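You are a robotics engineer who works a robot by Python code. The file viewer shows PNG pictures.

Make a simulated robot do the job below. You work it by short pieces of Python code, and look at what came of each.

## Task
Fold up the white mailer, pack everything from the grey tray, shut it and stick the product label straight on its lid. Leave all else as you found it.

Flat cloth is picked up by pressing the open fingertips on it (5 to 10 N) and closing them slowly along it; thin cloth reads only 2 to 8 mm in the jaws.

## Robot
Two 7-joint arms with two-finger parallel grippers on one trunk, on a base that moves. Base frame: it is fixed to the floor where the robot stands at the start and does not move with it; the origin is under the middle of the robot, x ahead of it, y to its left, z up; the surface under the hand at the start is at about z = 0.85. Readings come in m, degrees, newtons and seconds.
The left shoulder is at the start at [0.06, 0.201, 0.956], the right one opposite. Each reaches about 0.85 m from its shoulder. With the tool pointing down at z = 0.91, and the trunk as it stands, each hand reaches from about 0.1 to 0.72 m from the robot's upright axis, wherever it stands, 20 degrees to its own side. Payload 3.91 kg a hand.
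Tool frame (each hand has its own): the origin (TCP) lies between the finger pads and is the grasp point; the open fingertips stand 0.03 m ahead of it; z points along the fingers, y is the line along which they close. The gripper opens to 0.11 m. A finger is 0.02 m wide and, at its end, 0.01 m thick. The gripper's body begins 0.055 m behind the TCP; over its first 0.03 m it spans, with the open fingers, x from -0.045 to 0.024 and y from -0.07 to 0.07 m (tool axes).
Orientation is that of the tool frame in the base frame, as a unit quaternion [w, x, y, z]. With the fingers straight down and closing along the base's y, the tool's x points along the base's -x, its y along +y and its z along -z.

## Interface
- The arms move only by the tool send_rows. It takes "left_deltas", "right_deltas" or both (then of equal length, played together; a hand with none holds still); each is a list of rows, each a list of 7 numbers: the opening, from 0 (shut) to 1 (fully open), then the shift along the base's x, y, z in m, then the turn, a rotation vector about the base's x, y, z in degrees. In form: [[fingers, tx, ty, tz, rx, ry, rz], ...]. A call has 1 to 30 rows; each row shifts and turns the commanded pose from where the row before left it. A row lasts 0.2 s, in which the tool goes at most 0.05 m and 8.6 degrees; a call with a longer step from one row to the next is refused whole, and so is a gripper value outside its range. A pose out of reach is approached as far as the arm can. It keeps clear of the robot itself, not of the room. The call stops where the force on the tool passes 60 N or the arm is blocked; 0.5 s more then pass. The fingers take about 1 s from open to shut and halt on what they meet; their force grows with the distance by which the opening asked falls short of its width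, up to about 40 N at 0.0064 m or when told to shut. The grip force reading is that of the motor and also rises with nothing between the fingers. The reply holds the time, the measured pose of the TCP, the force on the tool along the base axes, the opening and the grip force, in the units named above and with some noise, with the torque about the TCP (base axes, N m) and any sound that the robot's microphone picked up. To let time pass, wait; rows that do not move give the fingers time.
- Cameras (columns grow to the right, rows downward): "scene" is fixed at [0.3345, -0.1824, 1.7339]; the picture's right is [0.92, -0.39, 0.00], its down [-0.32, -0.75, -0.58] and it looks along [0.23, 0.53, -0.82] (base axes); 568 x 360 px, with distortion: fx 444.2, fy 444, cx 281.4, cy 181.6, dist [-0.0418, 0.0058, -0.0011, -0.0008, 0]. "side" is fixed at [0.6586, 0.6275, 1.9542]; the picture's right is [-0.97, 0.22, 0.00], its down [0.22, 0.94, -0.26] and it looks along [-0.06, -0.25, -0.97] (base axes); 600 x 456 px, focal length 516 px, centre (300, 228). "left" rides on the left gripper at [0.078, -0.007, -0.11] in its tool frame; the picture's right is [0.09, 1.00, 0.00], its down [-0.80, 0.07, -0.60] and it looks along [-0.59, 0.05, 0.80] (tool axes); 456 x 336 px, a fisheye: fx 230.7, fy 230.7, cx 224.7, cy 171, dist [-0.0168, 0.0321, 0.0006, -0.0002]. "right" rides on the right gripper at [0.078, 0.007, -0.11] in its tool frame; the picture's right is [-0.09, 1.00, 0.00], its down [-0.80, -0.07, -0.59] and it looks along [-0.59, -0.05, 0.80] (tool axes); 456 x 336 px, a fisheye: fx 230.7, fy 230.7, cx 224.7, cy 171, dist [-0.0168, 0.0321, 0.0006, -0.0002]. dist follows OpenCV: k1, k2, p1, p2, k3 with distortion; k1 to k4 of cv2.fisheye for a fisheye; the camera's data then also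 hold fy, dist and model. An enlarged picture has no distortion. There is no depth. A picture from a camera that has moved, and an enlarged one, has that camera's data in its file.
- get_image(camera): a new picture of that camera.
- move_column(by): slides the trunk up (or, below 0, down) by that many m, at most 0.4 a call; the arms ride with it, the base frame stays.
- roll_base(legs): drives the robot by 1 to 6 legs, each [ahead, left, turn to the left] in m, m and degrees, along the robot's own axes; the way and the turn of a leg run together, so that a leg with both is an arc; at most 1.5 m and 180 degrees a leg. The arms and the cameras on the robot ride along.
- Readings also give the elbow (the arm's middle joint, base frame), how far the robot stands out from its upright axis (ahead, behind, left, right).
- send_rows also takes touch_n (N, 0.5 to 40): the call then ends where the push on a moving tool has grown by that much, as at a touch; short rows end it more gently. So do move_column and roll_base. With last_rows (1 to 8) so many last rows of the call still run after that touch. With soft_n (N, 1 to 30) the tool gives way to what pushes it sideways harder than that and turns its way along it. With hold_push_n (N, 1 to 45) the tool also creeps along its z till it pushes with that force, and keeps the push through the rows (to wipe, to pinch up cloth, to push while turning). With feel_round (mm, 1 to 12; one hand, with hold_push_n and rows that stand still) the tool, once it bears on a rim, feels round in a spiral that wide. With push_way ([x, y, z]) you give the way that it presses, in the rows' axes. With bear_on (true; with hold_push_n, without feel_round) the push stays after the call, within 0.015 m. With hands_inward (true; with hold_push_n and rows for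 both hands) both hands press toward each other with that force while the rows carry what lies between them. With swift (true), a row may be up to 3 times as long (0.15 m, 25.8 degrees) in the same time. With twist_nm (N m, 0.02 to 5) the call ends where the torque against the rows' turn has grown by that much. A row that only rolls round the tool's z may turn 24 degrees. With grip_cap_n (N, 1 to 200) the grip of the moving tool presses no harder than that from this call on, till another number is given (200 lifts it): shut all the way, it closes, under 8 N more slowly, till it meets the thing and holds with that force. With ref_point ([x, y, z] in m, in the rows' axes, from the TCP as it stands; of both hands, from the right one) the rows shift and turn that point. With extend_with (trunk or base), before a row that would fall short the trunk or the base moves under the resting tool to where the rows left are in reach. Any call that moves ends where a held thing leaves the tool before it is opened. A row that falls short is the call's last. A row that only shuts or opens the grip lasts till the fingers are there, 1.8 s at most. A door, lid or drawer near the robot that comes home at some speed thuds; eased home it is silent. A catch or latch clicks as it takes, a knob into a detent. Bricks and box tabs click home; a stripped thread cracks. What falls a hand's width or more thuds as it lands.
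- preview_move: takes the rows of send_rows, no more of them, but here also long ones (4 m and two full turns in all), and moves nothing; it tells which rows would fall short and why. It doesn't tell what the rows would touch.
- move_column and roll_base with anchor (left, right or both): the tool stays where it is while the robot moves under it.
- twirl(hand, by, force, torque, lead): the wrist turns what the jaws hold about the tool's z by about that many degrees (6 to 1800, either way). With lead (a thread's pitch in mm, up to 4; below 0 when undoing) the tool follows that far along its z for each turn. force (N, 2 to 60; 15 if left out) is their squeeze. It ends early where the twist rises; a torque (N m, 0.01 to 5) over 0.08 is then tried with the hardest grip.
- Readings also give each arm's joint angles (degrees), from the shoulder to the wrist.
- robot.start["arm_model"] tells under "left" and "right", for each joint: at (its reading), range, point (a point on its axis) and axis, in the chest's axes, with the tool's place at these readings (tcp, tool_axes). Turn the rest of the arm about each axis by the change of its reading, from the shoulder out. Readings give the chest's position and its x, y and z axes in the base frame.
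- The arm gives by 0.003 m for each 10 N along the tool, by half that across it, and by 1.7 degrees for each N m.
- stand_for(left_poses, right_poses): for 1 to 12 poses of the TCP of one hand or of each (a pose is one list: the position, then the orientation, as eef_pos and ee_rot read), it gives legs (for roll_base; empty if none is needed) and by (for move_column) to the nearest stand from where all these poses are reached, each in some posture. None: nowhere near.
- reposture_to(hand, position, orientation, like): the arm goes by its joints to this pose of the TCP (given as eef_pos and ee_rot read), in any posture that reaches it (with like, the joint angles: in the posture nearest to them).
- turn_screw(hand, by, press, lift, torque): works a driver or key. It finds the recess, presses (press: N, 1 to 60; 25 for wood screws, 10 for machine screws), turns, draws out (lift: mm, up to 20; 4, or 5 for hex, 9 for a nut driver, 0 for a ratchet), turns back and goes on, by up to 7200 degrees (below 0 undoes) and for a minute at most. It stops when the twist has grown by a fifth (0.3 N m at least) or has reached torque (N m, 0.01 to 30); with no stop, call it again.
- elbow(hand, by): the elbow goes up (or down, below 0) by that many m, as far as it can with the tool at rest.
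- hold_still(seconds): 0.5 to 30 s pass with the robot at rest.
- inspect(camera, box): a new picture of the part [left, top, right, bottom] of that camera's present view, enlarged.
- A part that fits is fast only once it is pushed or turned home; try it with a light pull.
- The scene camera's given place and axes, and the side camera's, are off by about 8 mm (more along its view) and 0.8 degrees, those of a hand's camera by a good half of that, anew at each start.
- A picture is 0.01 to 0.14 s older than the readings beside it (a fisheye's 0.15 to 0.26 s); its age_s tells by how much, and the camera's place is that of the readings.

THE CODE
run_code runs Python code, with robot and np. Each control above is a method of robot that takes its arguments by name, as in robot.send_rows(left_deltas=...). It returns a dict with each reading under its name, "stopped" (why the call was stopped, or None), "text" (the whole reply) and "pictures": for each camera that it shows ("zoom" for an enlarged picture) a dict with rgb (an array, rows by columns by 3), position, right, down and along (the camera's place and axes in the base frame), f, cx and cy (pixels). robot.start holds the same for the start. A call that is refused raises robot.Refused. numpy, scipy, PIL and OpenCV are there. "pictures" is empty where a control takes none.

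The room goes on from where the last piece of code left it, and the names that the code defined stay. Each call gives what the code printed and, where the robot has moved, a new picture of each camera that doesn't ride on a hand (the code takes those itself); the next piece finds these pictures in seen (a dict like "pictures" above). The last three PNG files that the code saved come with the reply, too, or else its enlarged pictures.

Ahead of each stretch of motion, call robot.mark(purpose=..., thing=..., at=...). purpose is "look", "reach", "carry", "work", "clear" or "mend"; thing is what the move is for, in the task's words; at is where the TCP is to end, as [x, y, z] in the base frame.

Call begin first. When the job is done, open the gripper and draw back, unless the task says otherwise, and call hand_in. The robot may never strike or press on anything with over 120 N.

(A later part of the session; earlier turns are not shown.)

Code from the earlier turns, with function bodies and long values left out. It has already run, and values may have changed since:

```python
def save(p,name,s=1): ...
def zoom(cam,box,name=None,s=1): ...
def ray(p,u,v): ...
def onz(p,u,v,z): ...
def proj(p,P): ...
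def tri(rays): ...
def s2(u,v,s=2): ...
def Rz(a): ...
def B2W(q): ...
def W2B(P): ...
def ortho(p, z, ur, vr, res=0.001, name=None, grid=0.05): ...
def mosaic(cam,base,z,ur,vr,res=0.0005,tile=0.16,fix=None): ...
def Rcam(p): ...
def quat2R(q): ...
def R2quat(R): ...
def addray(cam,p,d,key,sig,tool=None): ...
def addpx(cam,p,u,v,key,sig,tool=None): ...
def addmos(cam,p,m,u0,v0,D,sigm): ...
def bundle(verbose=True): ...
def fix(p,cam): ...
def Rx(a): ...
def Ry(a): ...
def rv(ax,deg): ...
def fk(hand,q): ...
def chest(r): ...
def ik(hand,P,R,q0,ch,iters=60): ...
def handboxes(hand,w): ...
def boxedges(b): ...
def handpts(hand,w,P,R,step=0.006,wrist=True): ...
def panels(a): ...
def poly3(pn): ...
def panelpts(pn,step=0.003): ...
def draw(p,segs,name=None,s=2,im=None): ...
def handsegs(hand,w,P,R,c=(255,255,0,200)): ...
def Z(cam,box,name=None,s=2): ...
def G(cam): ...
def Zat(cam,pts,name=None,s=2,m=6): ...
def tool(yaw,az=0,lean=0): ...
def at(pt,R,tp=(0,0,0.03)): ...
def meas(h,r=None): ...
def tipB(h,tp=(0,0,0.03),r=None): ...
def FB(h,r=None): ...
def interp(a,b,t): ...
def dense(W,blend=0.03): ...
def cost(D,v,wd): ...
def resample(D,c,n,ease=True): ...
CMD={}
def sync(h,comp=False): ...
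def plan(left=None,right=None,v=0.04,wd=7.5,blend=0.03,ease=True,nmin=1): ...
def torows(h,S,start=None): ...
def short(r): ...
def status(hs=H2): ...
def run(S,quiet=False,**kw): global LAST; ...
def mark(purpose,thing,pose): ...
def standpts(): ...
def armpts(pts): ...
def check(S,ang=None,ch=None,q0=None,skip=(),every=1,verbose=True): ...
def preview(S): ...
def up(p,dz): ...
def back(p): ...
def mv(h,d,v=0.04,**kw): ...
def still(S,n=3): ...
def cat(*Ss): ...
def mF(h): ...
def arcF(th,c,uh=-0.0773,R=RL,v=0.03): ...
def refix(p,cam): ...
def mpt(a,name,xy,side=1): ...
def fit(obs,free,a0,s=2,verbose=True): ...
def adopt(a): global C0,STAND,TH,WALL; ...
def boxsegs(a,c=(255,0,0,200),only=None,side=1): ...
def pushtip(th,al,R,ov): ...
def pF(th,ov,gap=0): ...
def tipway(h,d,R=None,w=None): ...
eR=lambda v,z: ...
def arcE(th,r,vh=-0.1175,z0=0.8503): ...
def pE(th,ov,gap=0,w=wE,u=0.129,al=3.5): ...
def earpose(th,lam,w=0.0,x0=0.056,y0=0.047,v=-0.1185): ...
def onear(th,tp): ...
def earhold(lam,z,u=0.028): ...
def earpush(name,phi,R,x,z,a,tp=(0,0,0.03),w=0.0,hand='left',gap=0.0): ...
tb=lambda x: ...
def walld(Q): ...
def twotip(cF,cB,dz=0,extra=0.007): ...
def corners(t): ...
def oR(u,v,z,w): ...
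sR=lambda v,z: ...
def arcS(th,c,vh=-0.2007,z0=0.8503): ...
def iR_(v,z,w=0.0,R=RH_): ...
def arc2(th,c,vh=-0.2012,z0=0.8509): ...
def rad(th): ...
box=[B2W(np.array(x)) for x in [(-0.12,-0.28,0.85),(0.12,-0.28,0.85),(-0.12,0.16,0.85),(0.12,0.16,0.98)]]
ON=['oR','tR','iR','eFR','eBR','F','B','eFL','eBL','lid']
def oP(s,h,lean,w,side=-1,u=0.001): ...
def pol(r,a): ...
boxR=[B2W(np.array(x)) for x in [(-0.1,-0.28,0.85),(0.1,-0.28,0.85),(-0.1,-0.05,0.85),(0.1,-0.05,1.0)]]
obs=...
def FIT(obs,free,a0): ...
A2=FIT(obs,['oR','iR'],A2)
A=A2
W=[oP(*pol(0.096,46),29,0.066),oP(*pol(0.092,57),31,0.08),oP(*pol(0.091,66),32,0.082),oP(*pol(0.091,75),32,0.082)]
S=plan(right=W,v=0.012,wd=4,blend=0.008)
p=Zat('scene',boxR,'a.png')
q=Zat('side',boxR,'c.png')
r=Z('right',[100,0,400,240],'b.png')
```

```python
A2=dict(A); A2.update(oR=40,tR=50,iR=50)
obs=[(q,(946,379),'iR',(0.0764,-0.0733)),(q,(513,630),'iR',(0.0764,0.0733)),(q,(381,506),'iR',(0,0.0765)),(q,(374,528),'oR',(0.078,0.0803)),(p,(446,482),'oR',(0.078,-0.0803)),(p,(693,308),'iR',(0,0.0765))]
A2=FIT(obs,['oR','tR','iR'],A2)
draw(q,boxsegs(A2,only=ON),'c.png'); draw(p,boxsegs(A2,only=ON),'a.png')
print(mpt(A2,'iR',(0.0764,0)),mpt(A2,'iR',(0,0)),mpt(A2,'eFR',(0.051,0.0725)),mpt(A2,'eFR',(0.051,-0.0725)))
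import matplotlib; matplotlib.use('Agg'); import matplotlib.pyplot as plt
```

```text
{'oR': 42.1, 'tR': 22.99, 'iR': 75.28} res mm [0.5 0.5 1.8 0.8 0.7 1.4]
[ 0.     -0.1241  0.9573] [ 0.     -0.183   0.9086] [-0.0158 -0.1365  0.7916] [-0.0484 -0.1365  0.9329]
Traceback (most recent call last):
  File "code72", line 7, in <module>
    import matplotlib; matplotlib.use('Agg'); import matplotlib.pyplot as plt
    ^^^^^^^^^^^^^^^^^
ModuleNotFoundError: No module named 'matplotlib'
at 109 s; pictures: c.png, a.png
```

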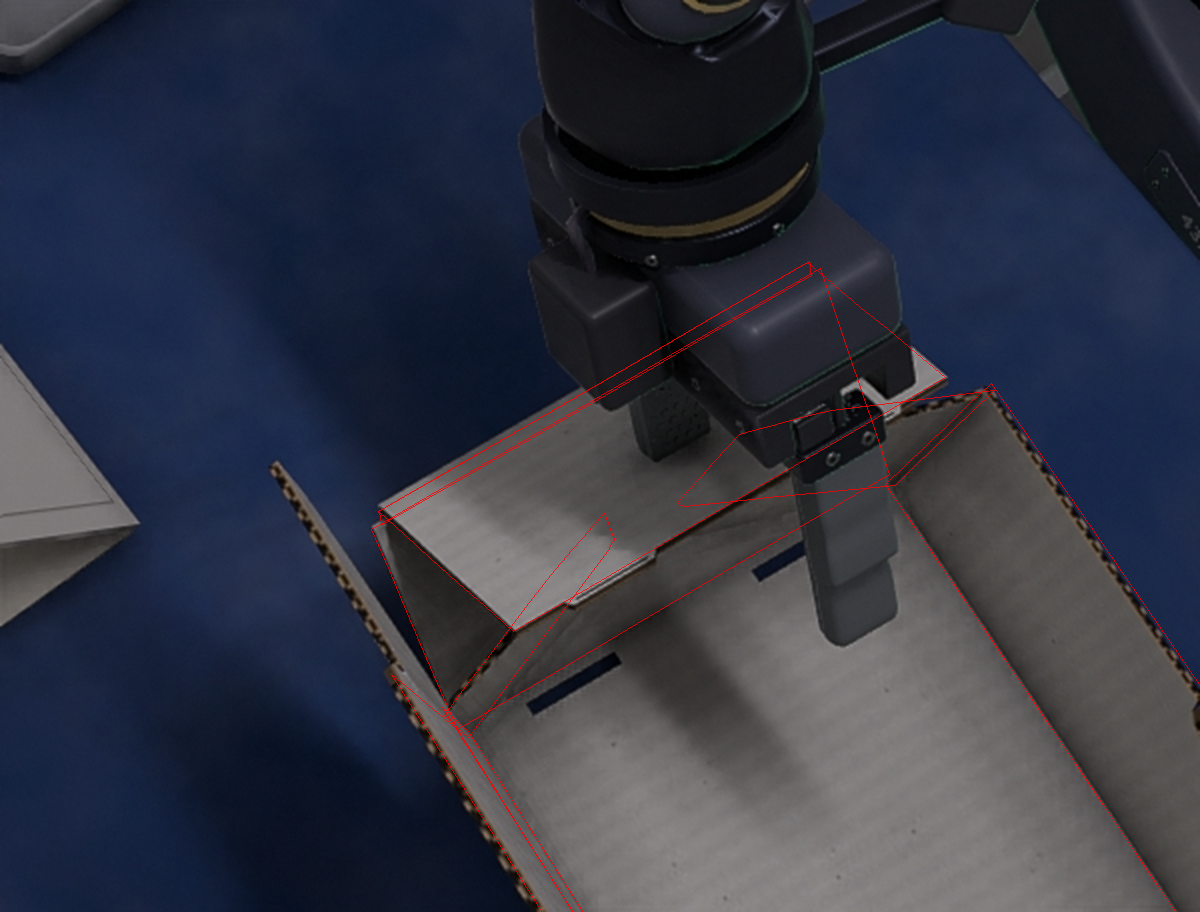

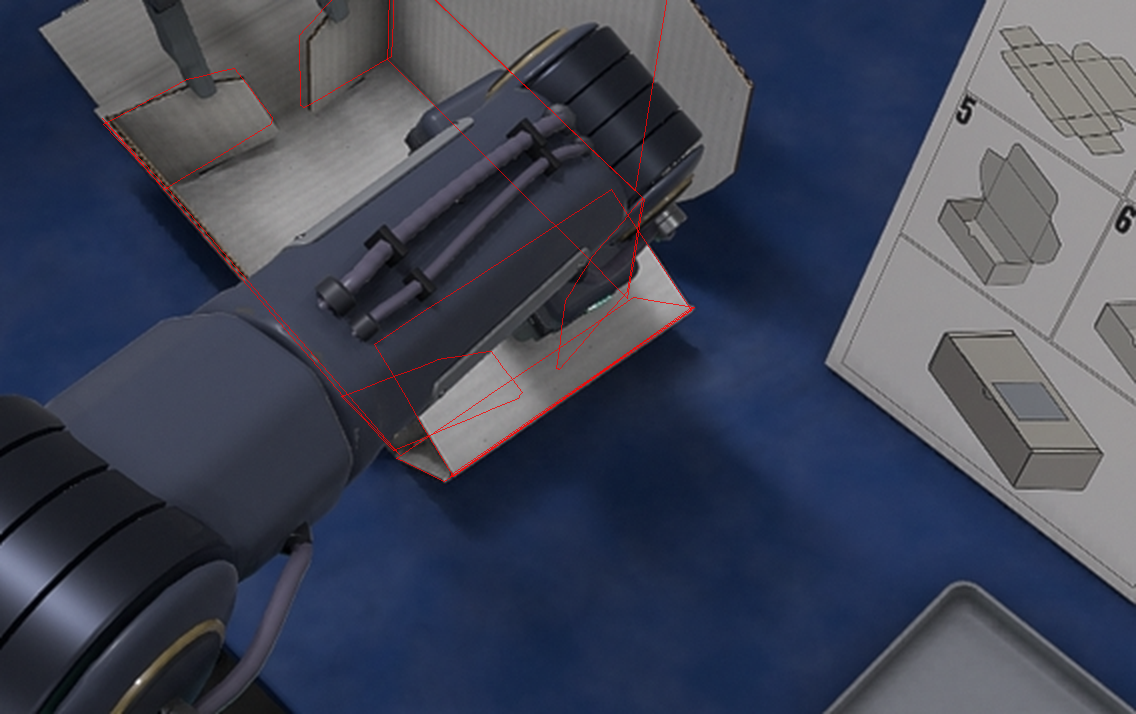

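```python
A=A2
W=[oP(0.06,0.079,35,0.10),oP(0.088,0.052,38,0.11),oP(0.091,0.022,40,0.11)]
S=plan(right=W,v=0.022,wd=5,blend=0.015)
check(S,ang=dict(A),skip=('oR','tR','iR'))
mark('reach','right side wall of the mailer',W[-1])
run(S)
p=Zat('scene',boxR,'a.png'); q=Zat('side',boxR,'c.png'); r=Z('right',[100,0,400,240],'b.png')
```

```text
6 rows {'right -ikerr': (-0.0001, 5), 'right jmargin': (44.6645, (5, 4)), 'right wall': (0.4767, 0), 'right stand': (0.1224, 5), 'right table': (0.017, 5), 'hand-hand': (0.1428, 0), 'arm-arm': (0.2476, 0)}
{'right': array([-13,  17, -20, 107,  31,  58, -17])}
t 110.2 stopped: None | right joints allow a turn about the tool's z of: [220.0, -160.0]
right tipB [-0.0006 -0.1712  0.9088] F [-0.6  0.3 -0.2] T [-0.05 -0.02  0.  ] w 0.1087 gf 0.1 err mm [-1.6  0.8  0.1] 0.2deg elb [-0.252 -0.359  1.269] q [-15  17 -23 108  32  58 -18]
at 110 s; pictures: scene, side, a.png, c.png, b.png
```

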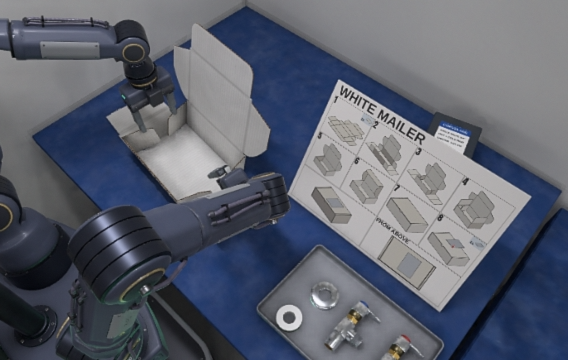

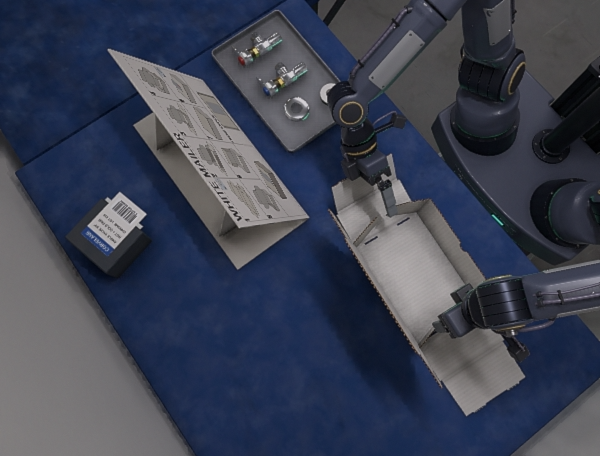

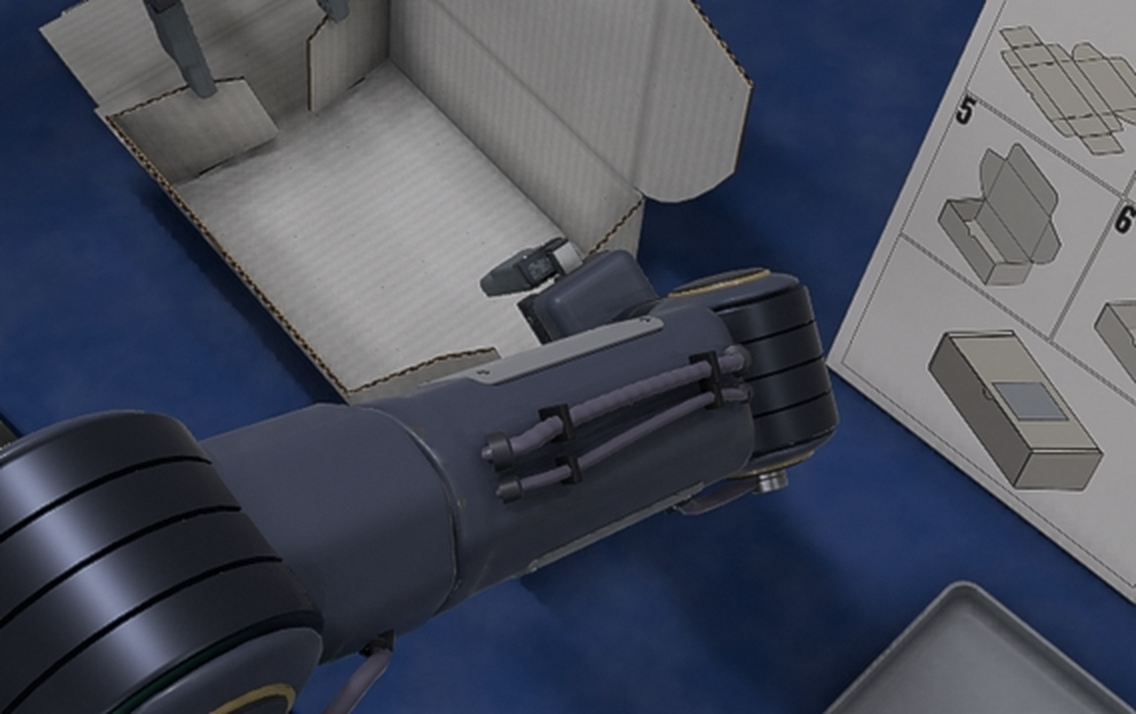

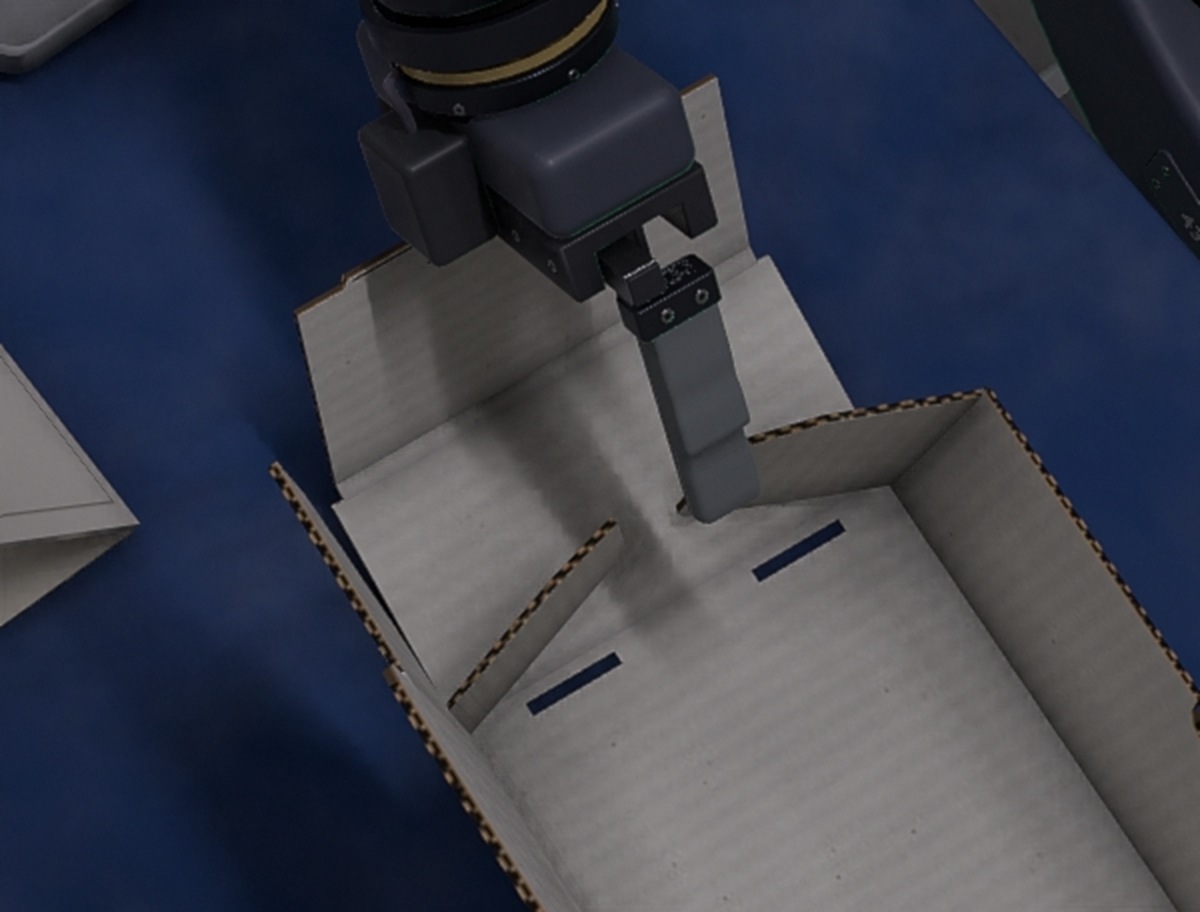

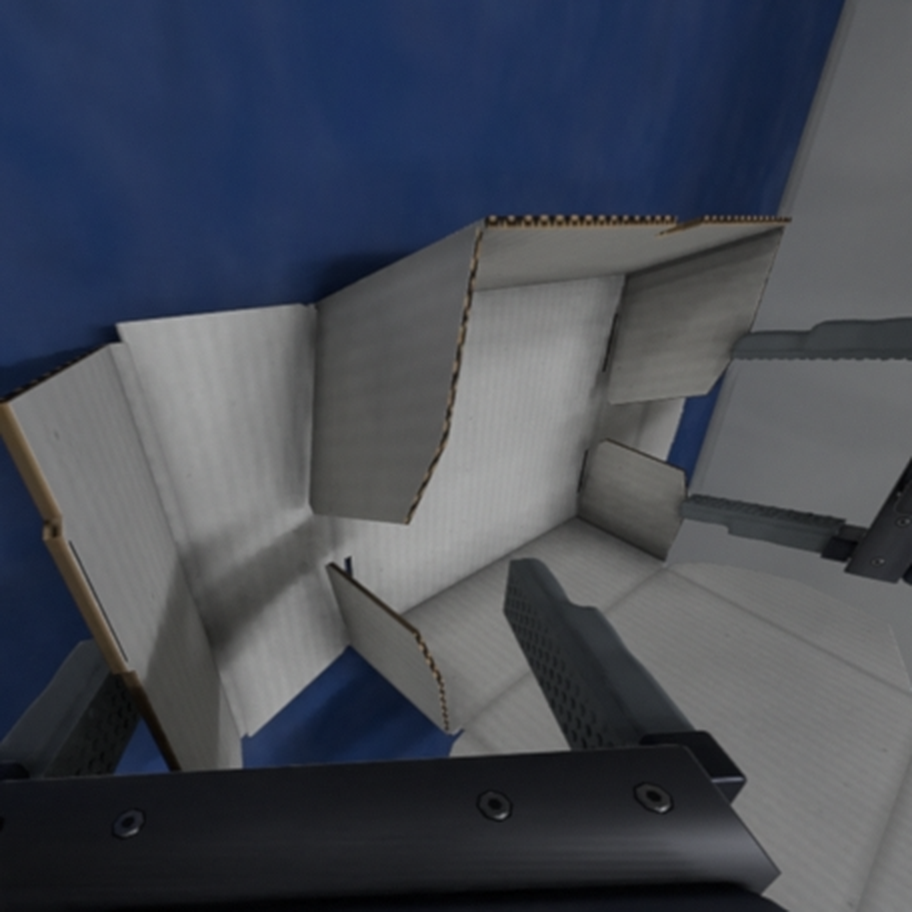

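```python
A2=dict(A); A2.update(oR=12,tR=25,iR=30)
obs=[(q,(716,77),'iR',(0.0764,-0.0733)),(q,(296,313),'iR',(0.0764,0.0733)),(q,(333,506),'oR',(0.078,0.0803)),(q,(770,256),'oR',(0.078,-0.0803))]
A2=FIT(obs,['oR','iR'],A2)
print(mpt(A2,'iR',(0.0764,0)),mpt(A2,'iR',(0,0)),mpt(A2,'oR',(0.078,0)))
# 2D sketch helper
from PIL import Image, ImageDraw
def chain2(psi,t1,t2,extra=0.0):
    e=lambda a:np.array([np.cos(np.radians(a)),np.sin(np.radians(a))])
    H1=0.078*e(psi); H2=H1+0.0066*e(psi+t1); E=H2+(0.0764+extra)*e(psi+t1+t2)
    return [np.zeros(2),H1,H2,E]
def fing2(s,h,lean,w):
    l=np.radians(lean); f=np.array([np.sin(l),np.cos(l)]); c=np.array([-np.cos(l),np.sin(l)]); O=np.array([s,h]); I=O+w*c; M=O+w/2*c
    po=[O,O-0.010*c,O-0.012*c+0.03*f,O-0.016*c+0.035*f,O-0.018*c+0.085*f,O+0.085*f]
    pi_=[I,I+0.010*c,I+0.012*c+0.03*f,I+0.016*c+0.035*f,I+0.018*c+0.085*f,I+0.085*f]
    b=[M-0.07*c+0.085*f,M+0.07*c+0.085*f,M+0.07*c+0.12*f,M-0.07*c+0.12*f]
    return [po,pi_,b]
def sketch(items,name='a.png',K=1500):
    n=len(items); Wd=480; im=Image.new('RGB',(Wd*min(n,3),380*((n+2)//3)),'white'); d=ImageDraw.Draw(im)
    for i,(ch,fg) in enumerate(items):
        ox=Wd*(i%3)+200; oy=380*(i//3)+360
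        T=lambda P:(ox+P[0]*K,oy-P[1]*K)
        d.line([T((-0.125,0)),T((0,0))],fill='black',width=4); d.line([T((-0.13,-0.002)),T((0.18,-0.002))],fill='blue')
        d.line([T((-0.0037,0.002)),T((-0.0037,0.076))],fill='green',width=4)
        d.line([T(x) for x in chain2(*ch,extra=0.003)],fill='black',width=4)
        for pl in fing2(*fg): d.polygon([T(x) for x in pl],outline='red')
        d.text((ox-190,oy-340),str(ch)+' '+str(np.round(fg,4)),fill='black')
    im.save(name)
sketch([((A2['oR'],25,A2['iR']),(0.091,0.022,40,0.11)),((14,25,30),(0.073,0.010,40,0.11)),((35,25,25),(0.060,0.039,40,0.11)),((60,25,25),(0.036,0.06,40,0.11)),((90,25,25),(0.0015,0.069,45,0.11)),((90,25,25),(0.0015,0.069,55,0.11))],'b.png')
```

```text
{'oR': 15.33, 'iR': 21.01} res mm [0.8 0.4 0.7 0.5]
[ 0.     -0.2389  0.944 ] [ 0.     -0.2022  0.877 ] [ 0.     -0.1981  0.8734]
at 110 s; pictures: b.png
```

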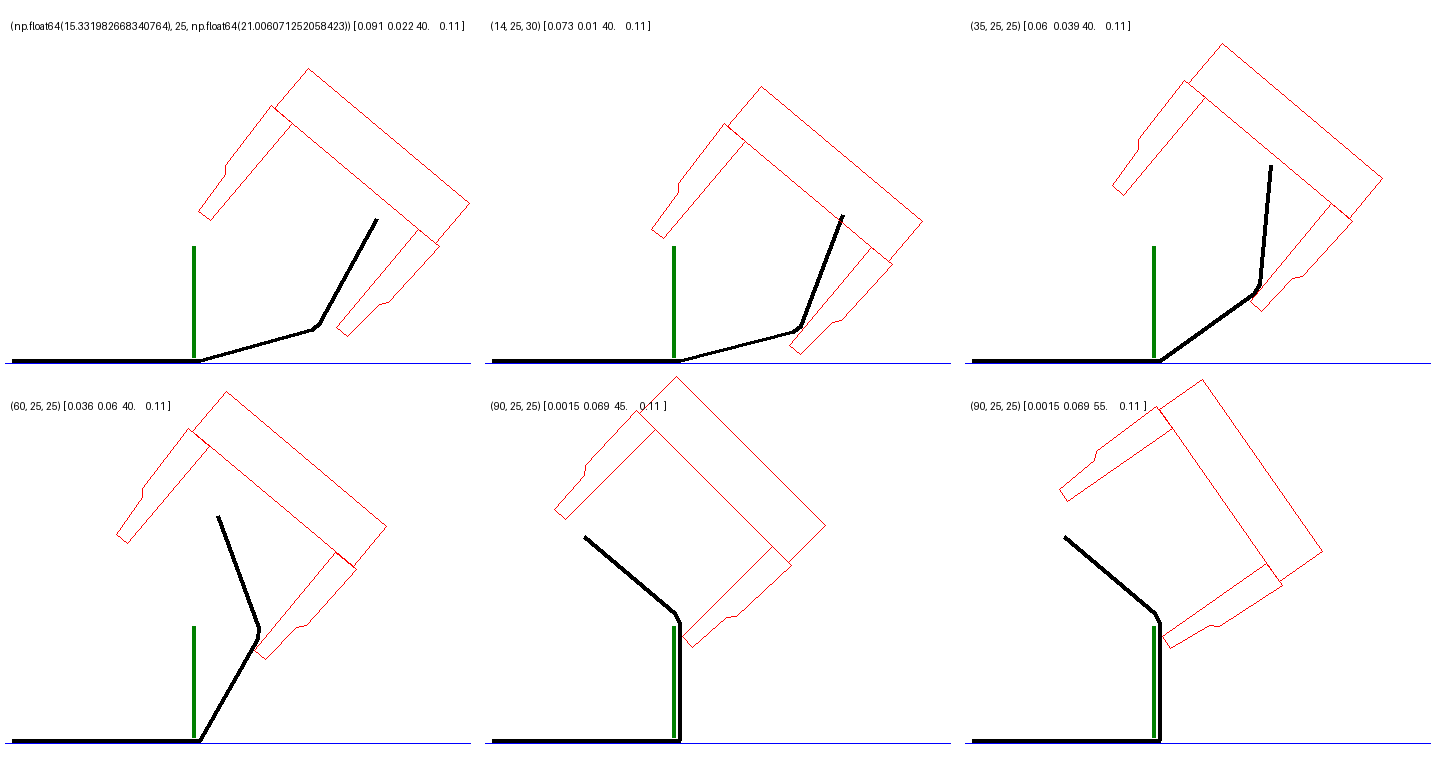

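```python
A=A2
W=[oP(0.083,0.0155,42,0.11),oP(*pol(0.079,15),44,0.11),oP(*pol(0.077,30),45,0.11),oP(*pol(0.072,50),46,0.11),oP(*pol(0.070,69),48,0.11)]
S=plan(right=W,v=0.012,wd=4,blend=0.005)
check(S,ang=dict(A),skip=('oR','tR','iR'))
T=plan(right=W+[oP(0.0015,0.072,60,0.11)],v=0.02)
check(T,ang=dict(A,F=87,B=87),skip=('oR','tR','iR'))
mark('work','right side wall of the mailer',W[-1])
run(S)
p=Zat('scene',boxR,'a.png'); q=Zat('side',boxR,'c.png'); r=Z('right',[100,0,400,240],'b.png')
```

```text
8 rows {'right -ikerr': (-0.0002, 2), 'right jmargin': (44.2046, (0, 4)), 'right wall': (0.4687, 7), 'right stand': (0.1224, 0), 'right table': (0.0123, 0), 'hand-hand': (0.1312, 7), 'arm-arm': (0.2872, 7), 'right eBR': (0.011, 7)}
{'right': array([-18,  17, -18, 105,  39,  59, -14])}
7 rows {'right -ikerr': (-0.0, 6), 'right jmargin': (44.0186, (0, 4)), 'right wall': (0.4655, 6), 'right stand': (0.1223, 0), 'right table': (0.0119, 0), 'hand-hand': (0.1255, 6), 'arm-arm': (0.2919, 4), 'right eBR': (0.0018, 4), 'right eFR': (0.0032, 4)}
{'right': array([-13,  18, -16, 108,  52,  62, -26])}
t 112.3 stopped: None | right joints allow a turn about the tool's z of: [200.0, -160.0]
right tipB [-0.0007 -0.1122  0.9583] F [-0.8 -1.5 -1.3] T [-0.09  0.04  0.  ] w 0.1088 gf 1.0 err mm [-1.7 -0.7  0.7] 0.3deg elb [-0.259 -0.363  1.272] q [-18  16 -18 106  39  59 -14]
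at 112 s; pictures: scene, side, a.png, c.png, b.png
```

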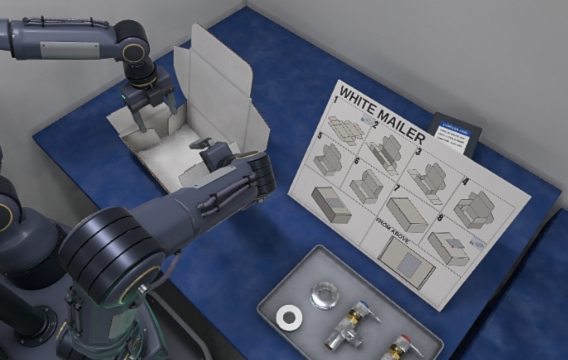

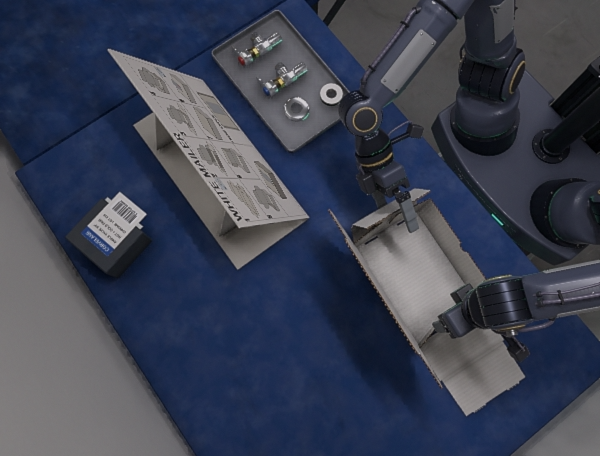

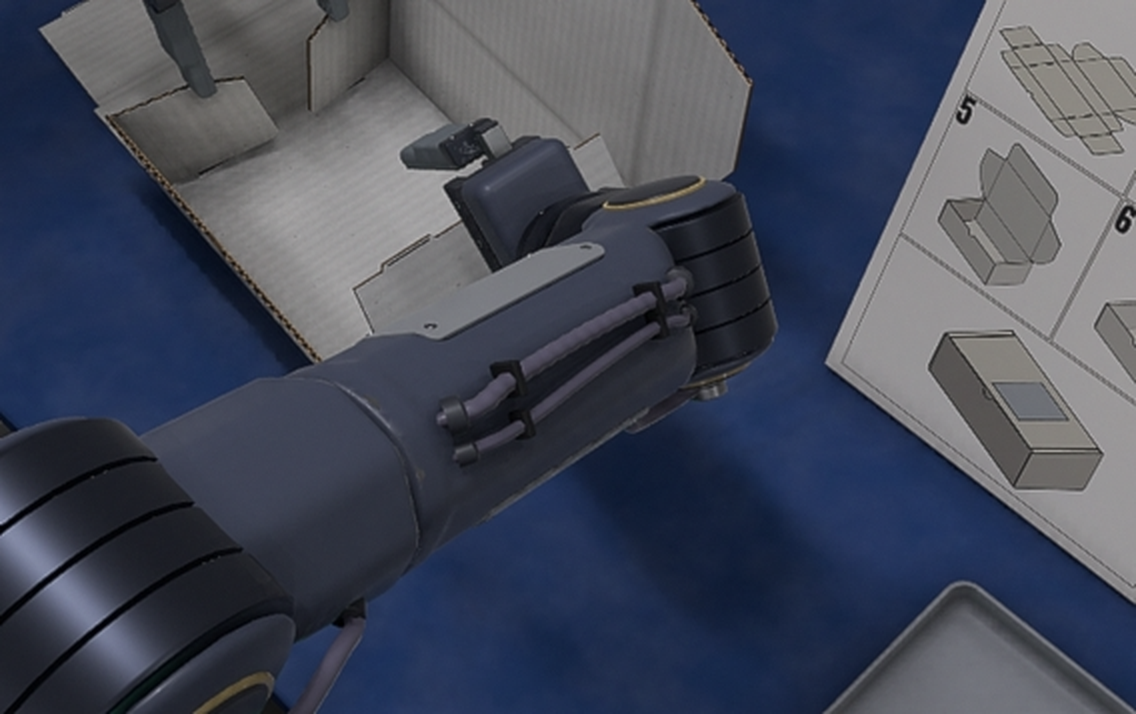

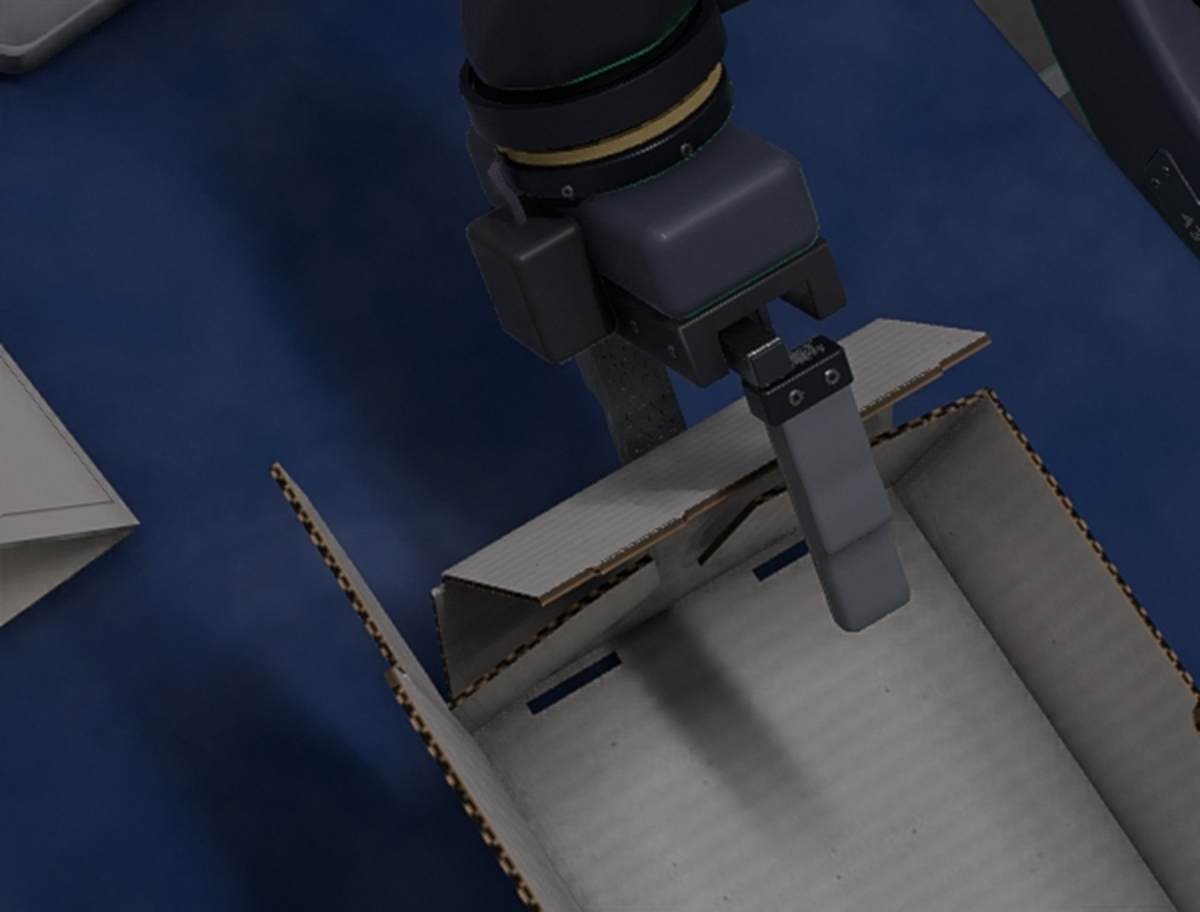

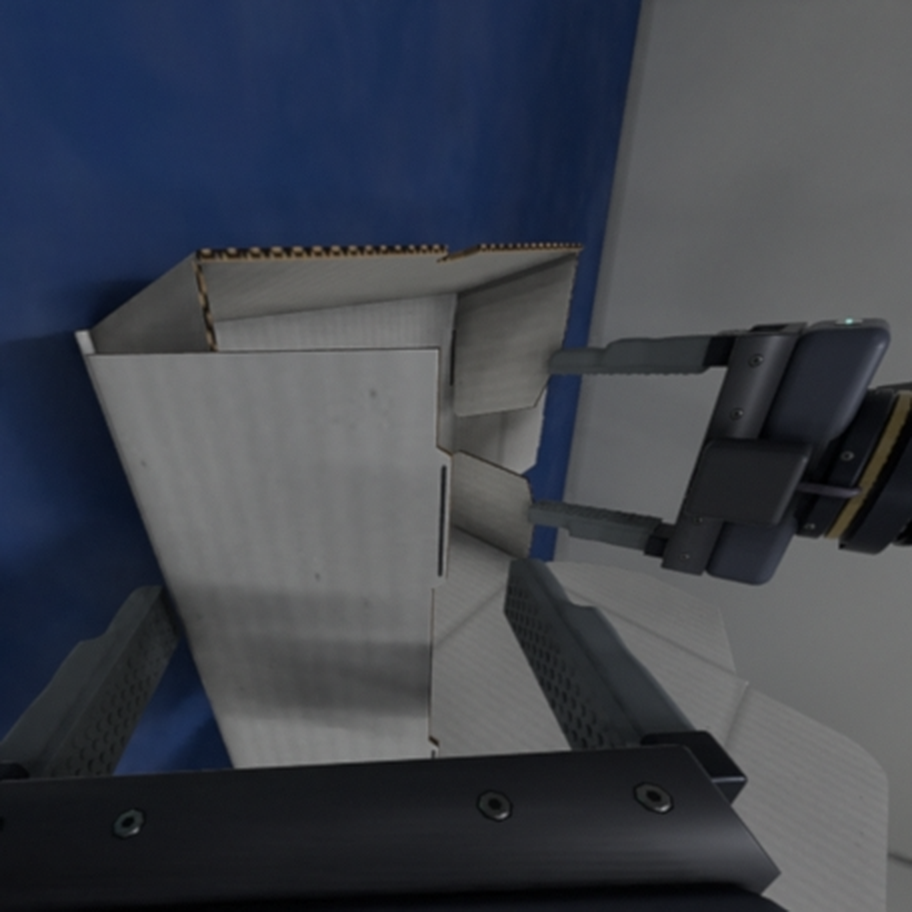

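```python
P,R,w=CMD['left']
rows=[(P+np.array([0,0,-0.0062*(1-np.cos((i+1)/6*np.pi/2))]),R,0.078-0.0315*(i+1)/6) for i in range(6)]
rows+= [rows[-1]]*2
mark('work','front and back walls of the mailer',(meas('left')[0]+np.array([0,0,-0.0062]),R))
run({'left':rows},hold_push_n=30,bear_on=True,push_way=[0,0,-1])
status(('right',))
p=Zat('scene',box,'a.png'); q=Zat('side',box,'c.png'); r=Z('right',[100,0,400,240],'b.png')
A2=dict(A); A2.update(F=88,B=88,oR=69,tR=23,iR=23,eFR=88,eBR=88)
draw(q,boxsegs(A2,only=ON),'c.png'); draw(p,boxsegs(A2,only=ON),'a.png')
```

```text
t 114.2 stopped: None | left joints allow a turn about the tool's z of: [110.0, -310.0]
left tipB [0.0017 0.1039 0.9225] F [-1.7 -3.  30. ] T [-0.04 -0.15  0.01] w 0.0444 gf 0.0 err mm [-0.3 -0.4  9. ] 0.0deg elb [-0.279  0.217  1.254] q [ -8  24  10  93 -24  71 -69]
right tipB [-0.0004 -0.1118  0.9585] F [-0.5 -1.5 -0.4] T [-0.05 -0.04 -0.01] w 0.1088 gf 0.6 err mm [-1.5 -0.3  0.9] 0.3deg elb [-0.259 -0.363  1.272] q [-18  16 -18 106  39  59 -14]
at 114 s; pictures: scene, side, b.png, c.png, a.png
```

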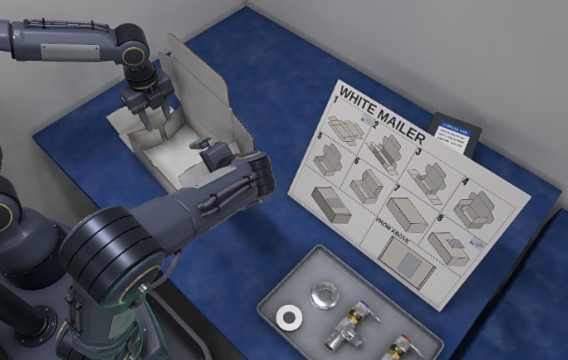

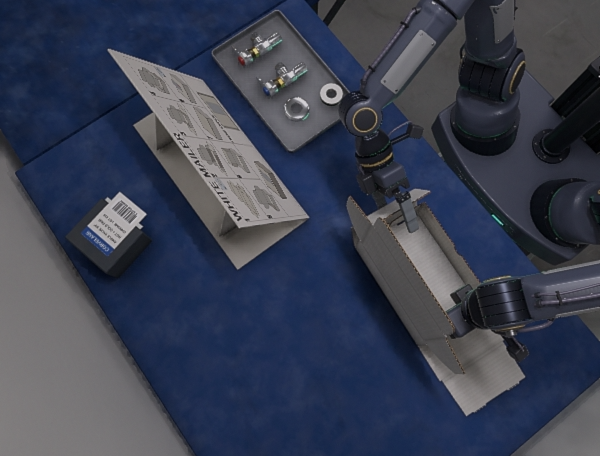

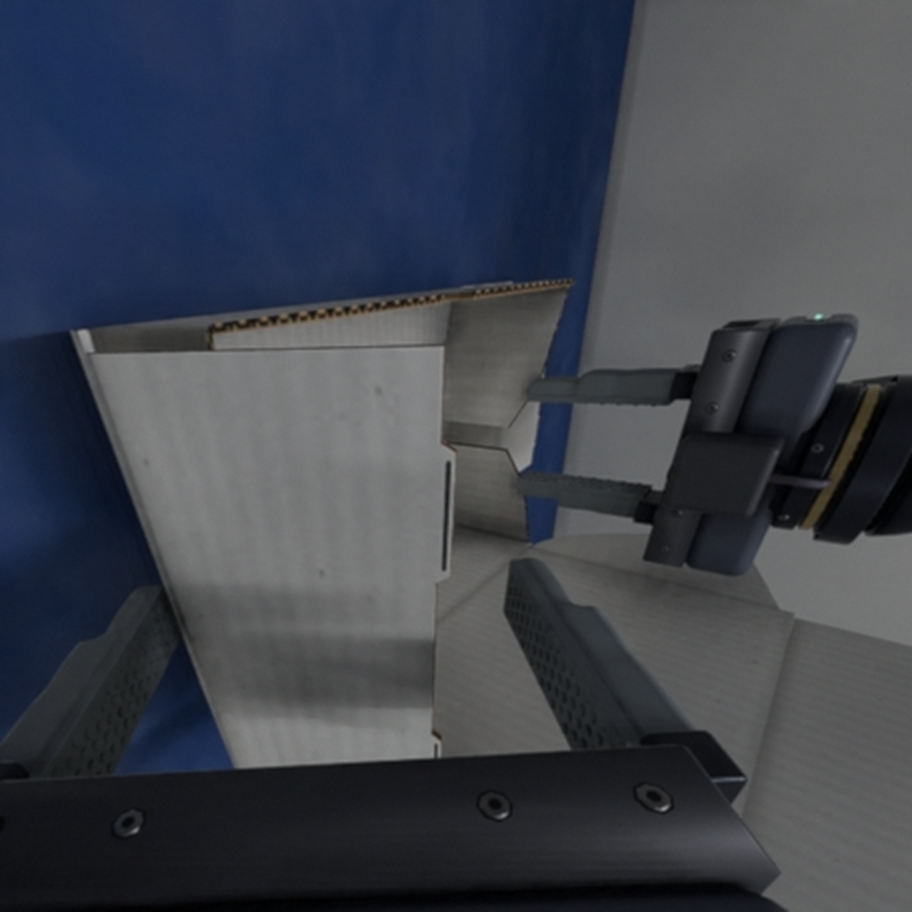

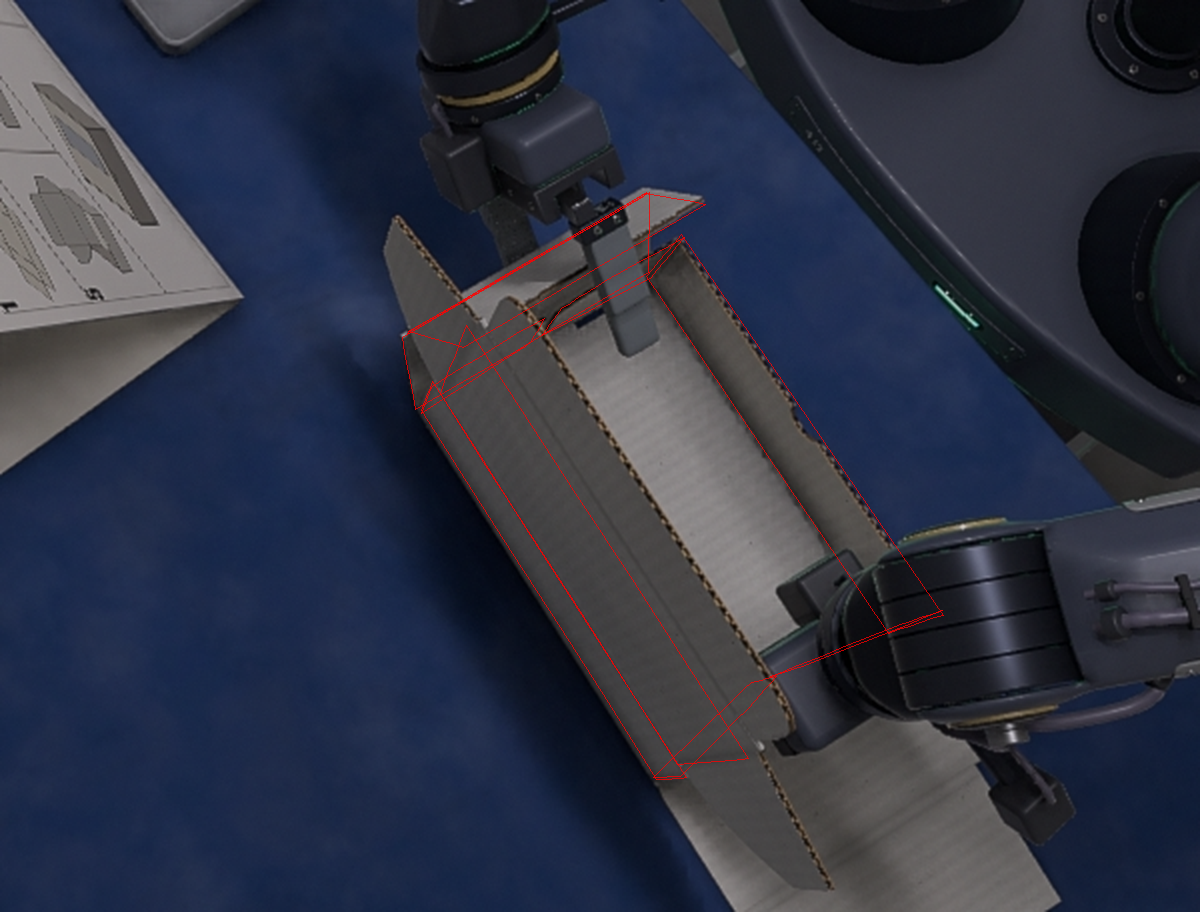

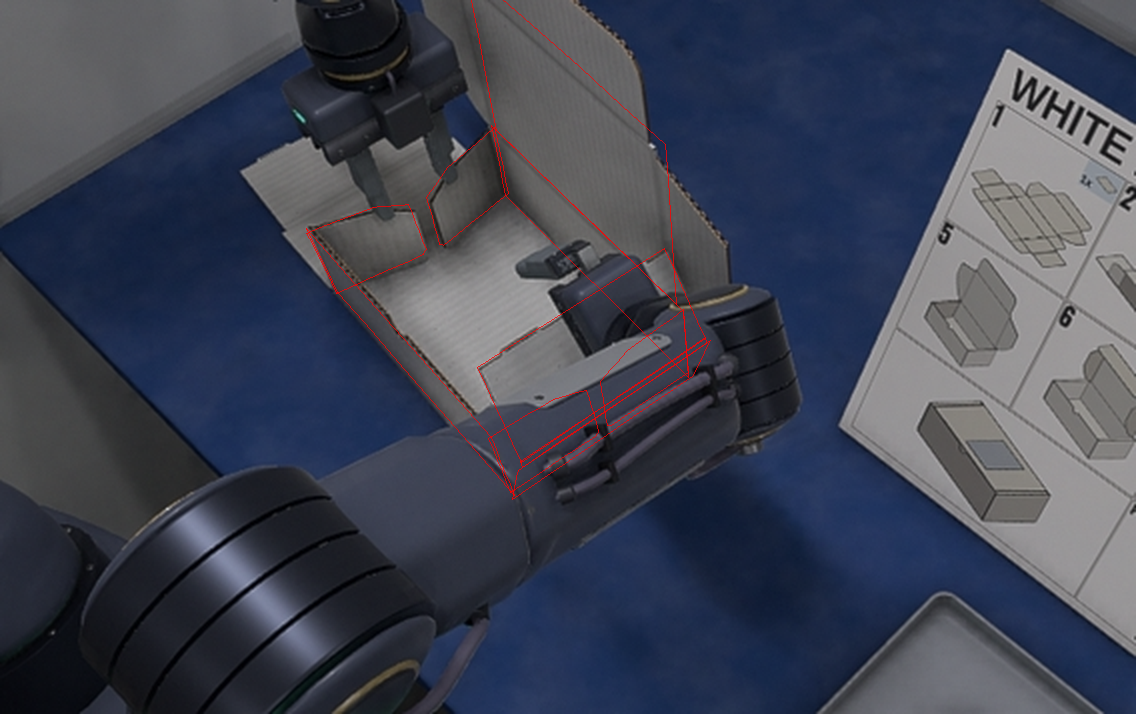

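```python
A.update(F=88.5,B=90,oR=69,tR=23,iR=23,eFR=88,eBR=88)
W=[oP(*pol(0.071,80),53,0.11),oP(0.002,0.072,59,0.11)]
S=plan(right=W,v=0.012,wd=4,blend=0.005)
check(S,ang=dict(A),skip=('oR','tR','iR','eFR','eBR'))
mark('work','right side wall of the mailer',W[-1])
run(S)
p=Zat('scene',box,'a.png'); q=Zat('side',boxR,'c.png'); r=Z('right',[100,0,400,240],'b.png')
A2=dict(A); A2.update(oR=89,eFR=90,eBR=90)
draw(q,boxsegs(A2,only=ON),'c.png'); draw(p,boxsegs(A2,only=ON),'a.png')
```

```text
4 rows {'right -ikerr': (-0.0001, 0), 'right jmargin': (44.7053, (3, 4)), 'right wall': (0.4641, 2), 'right stand': (0.1494, 0), 'right table': (0.0607, 0), 'hand-hand': (0.1235, 2), 'arm-arm': (0.2876, 0)}
{'right': array([-13,  18, -15, 107,  51,  62, -25])}
t 115.5 stopped: None | right joints allow a turn about the tool's z of: [200.0, -150.0]
right tipB [-0.0006 -0.0964  0.9712] F [-0.8 -0.7  0.6] T [-0.05  0.01  0.  ] w 0.1087 gf 0.2 err mm [-1.6  0.4  0.6] 0.1deg elb [-0.249 -0.366  1.267] q [-13  18 -15 108  51  62 -25]
at 115 s; pictures: scene, side, b.png, c.png, a.png
```

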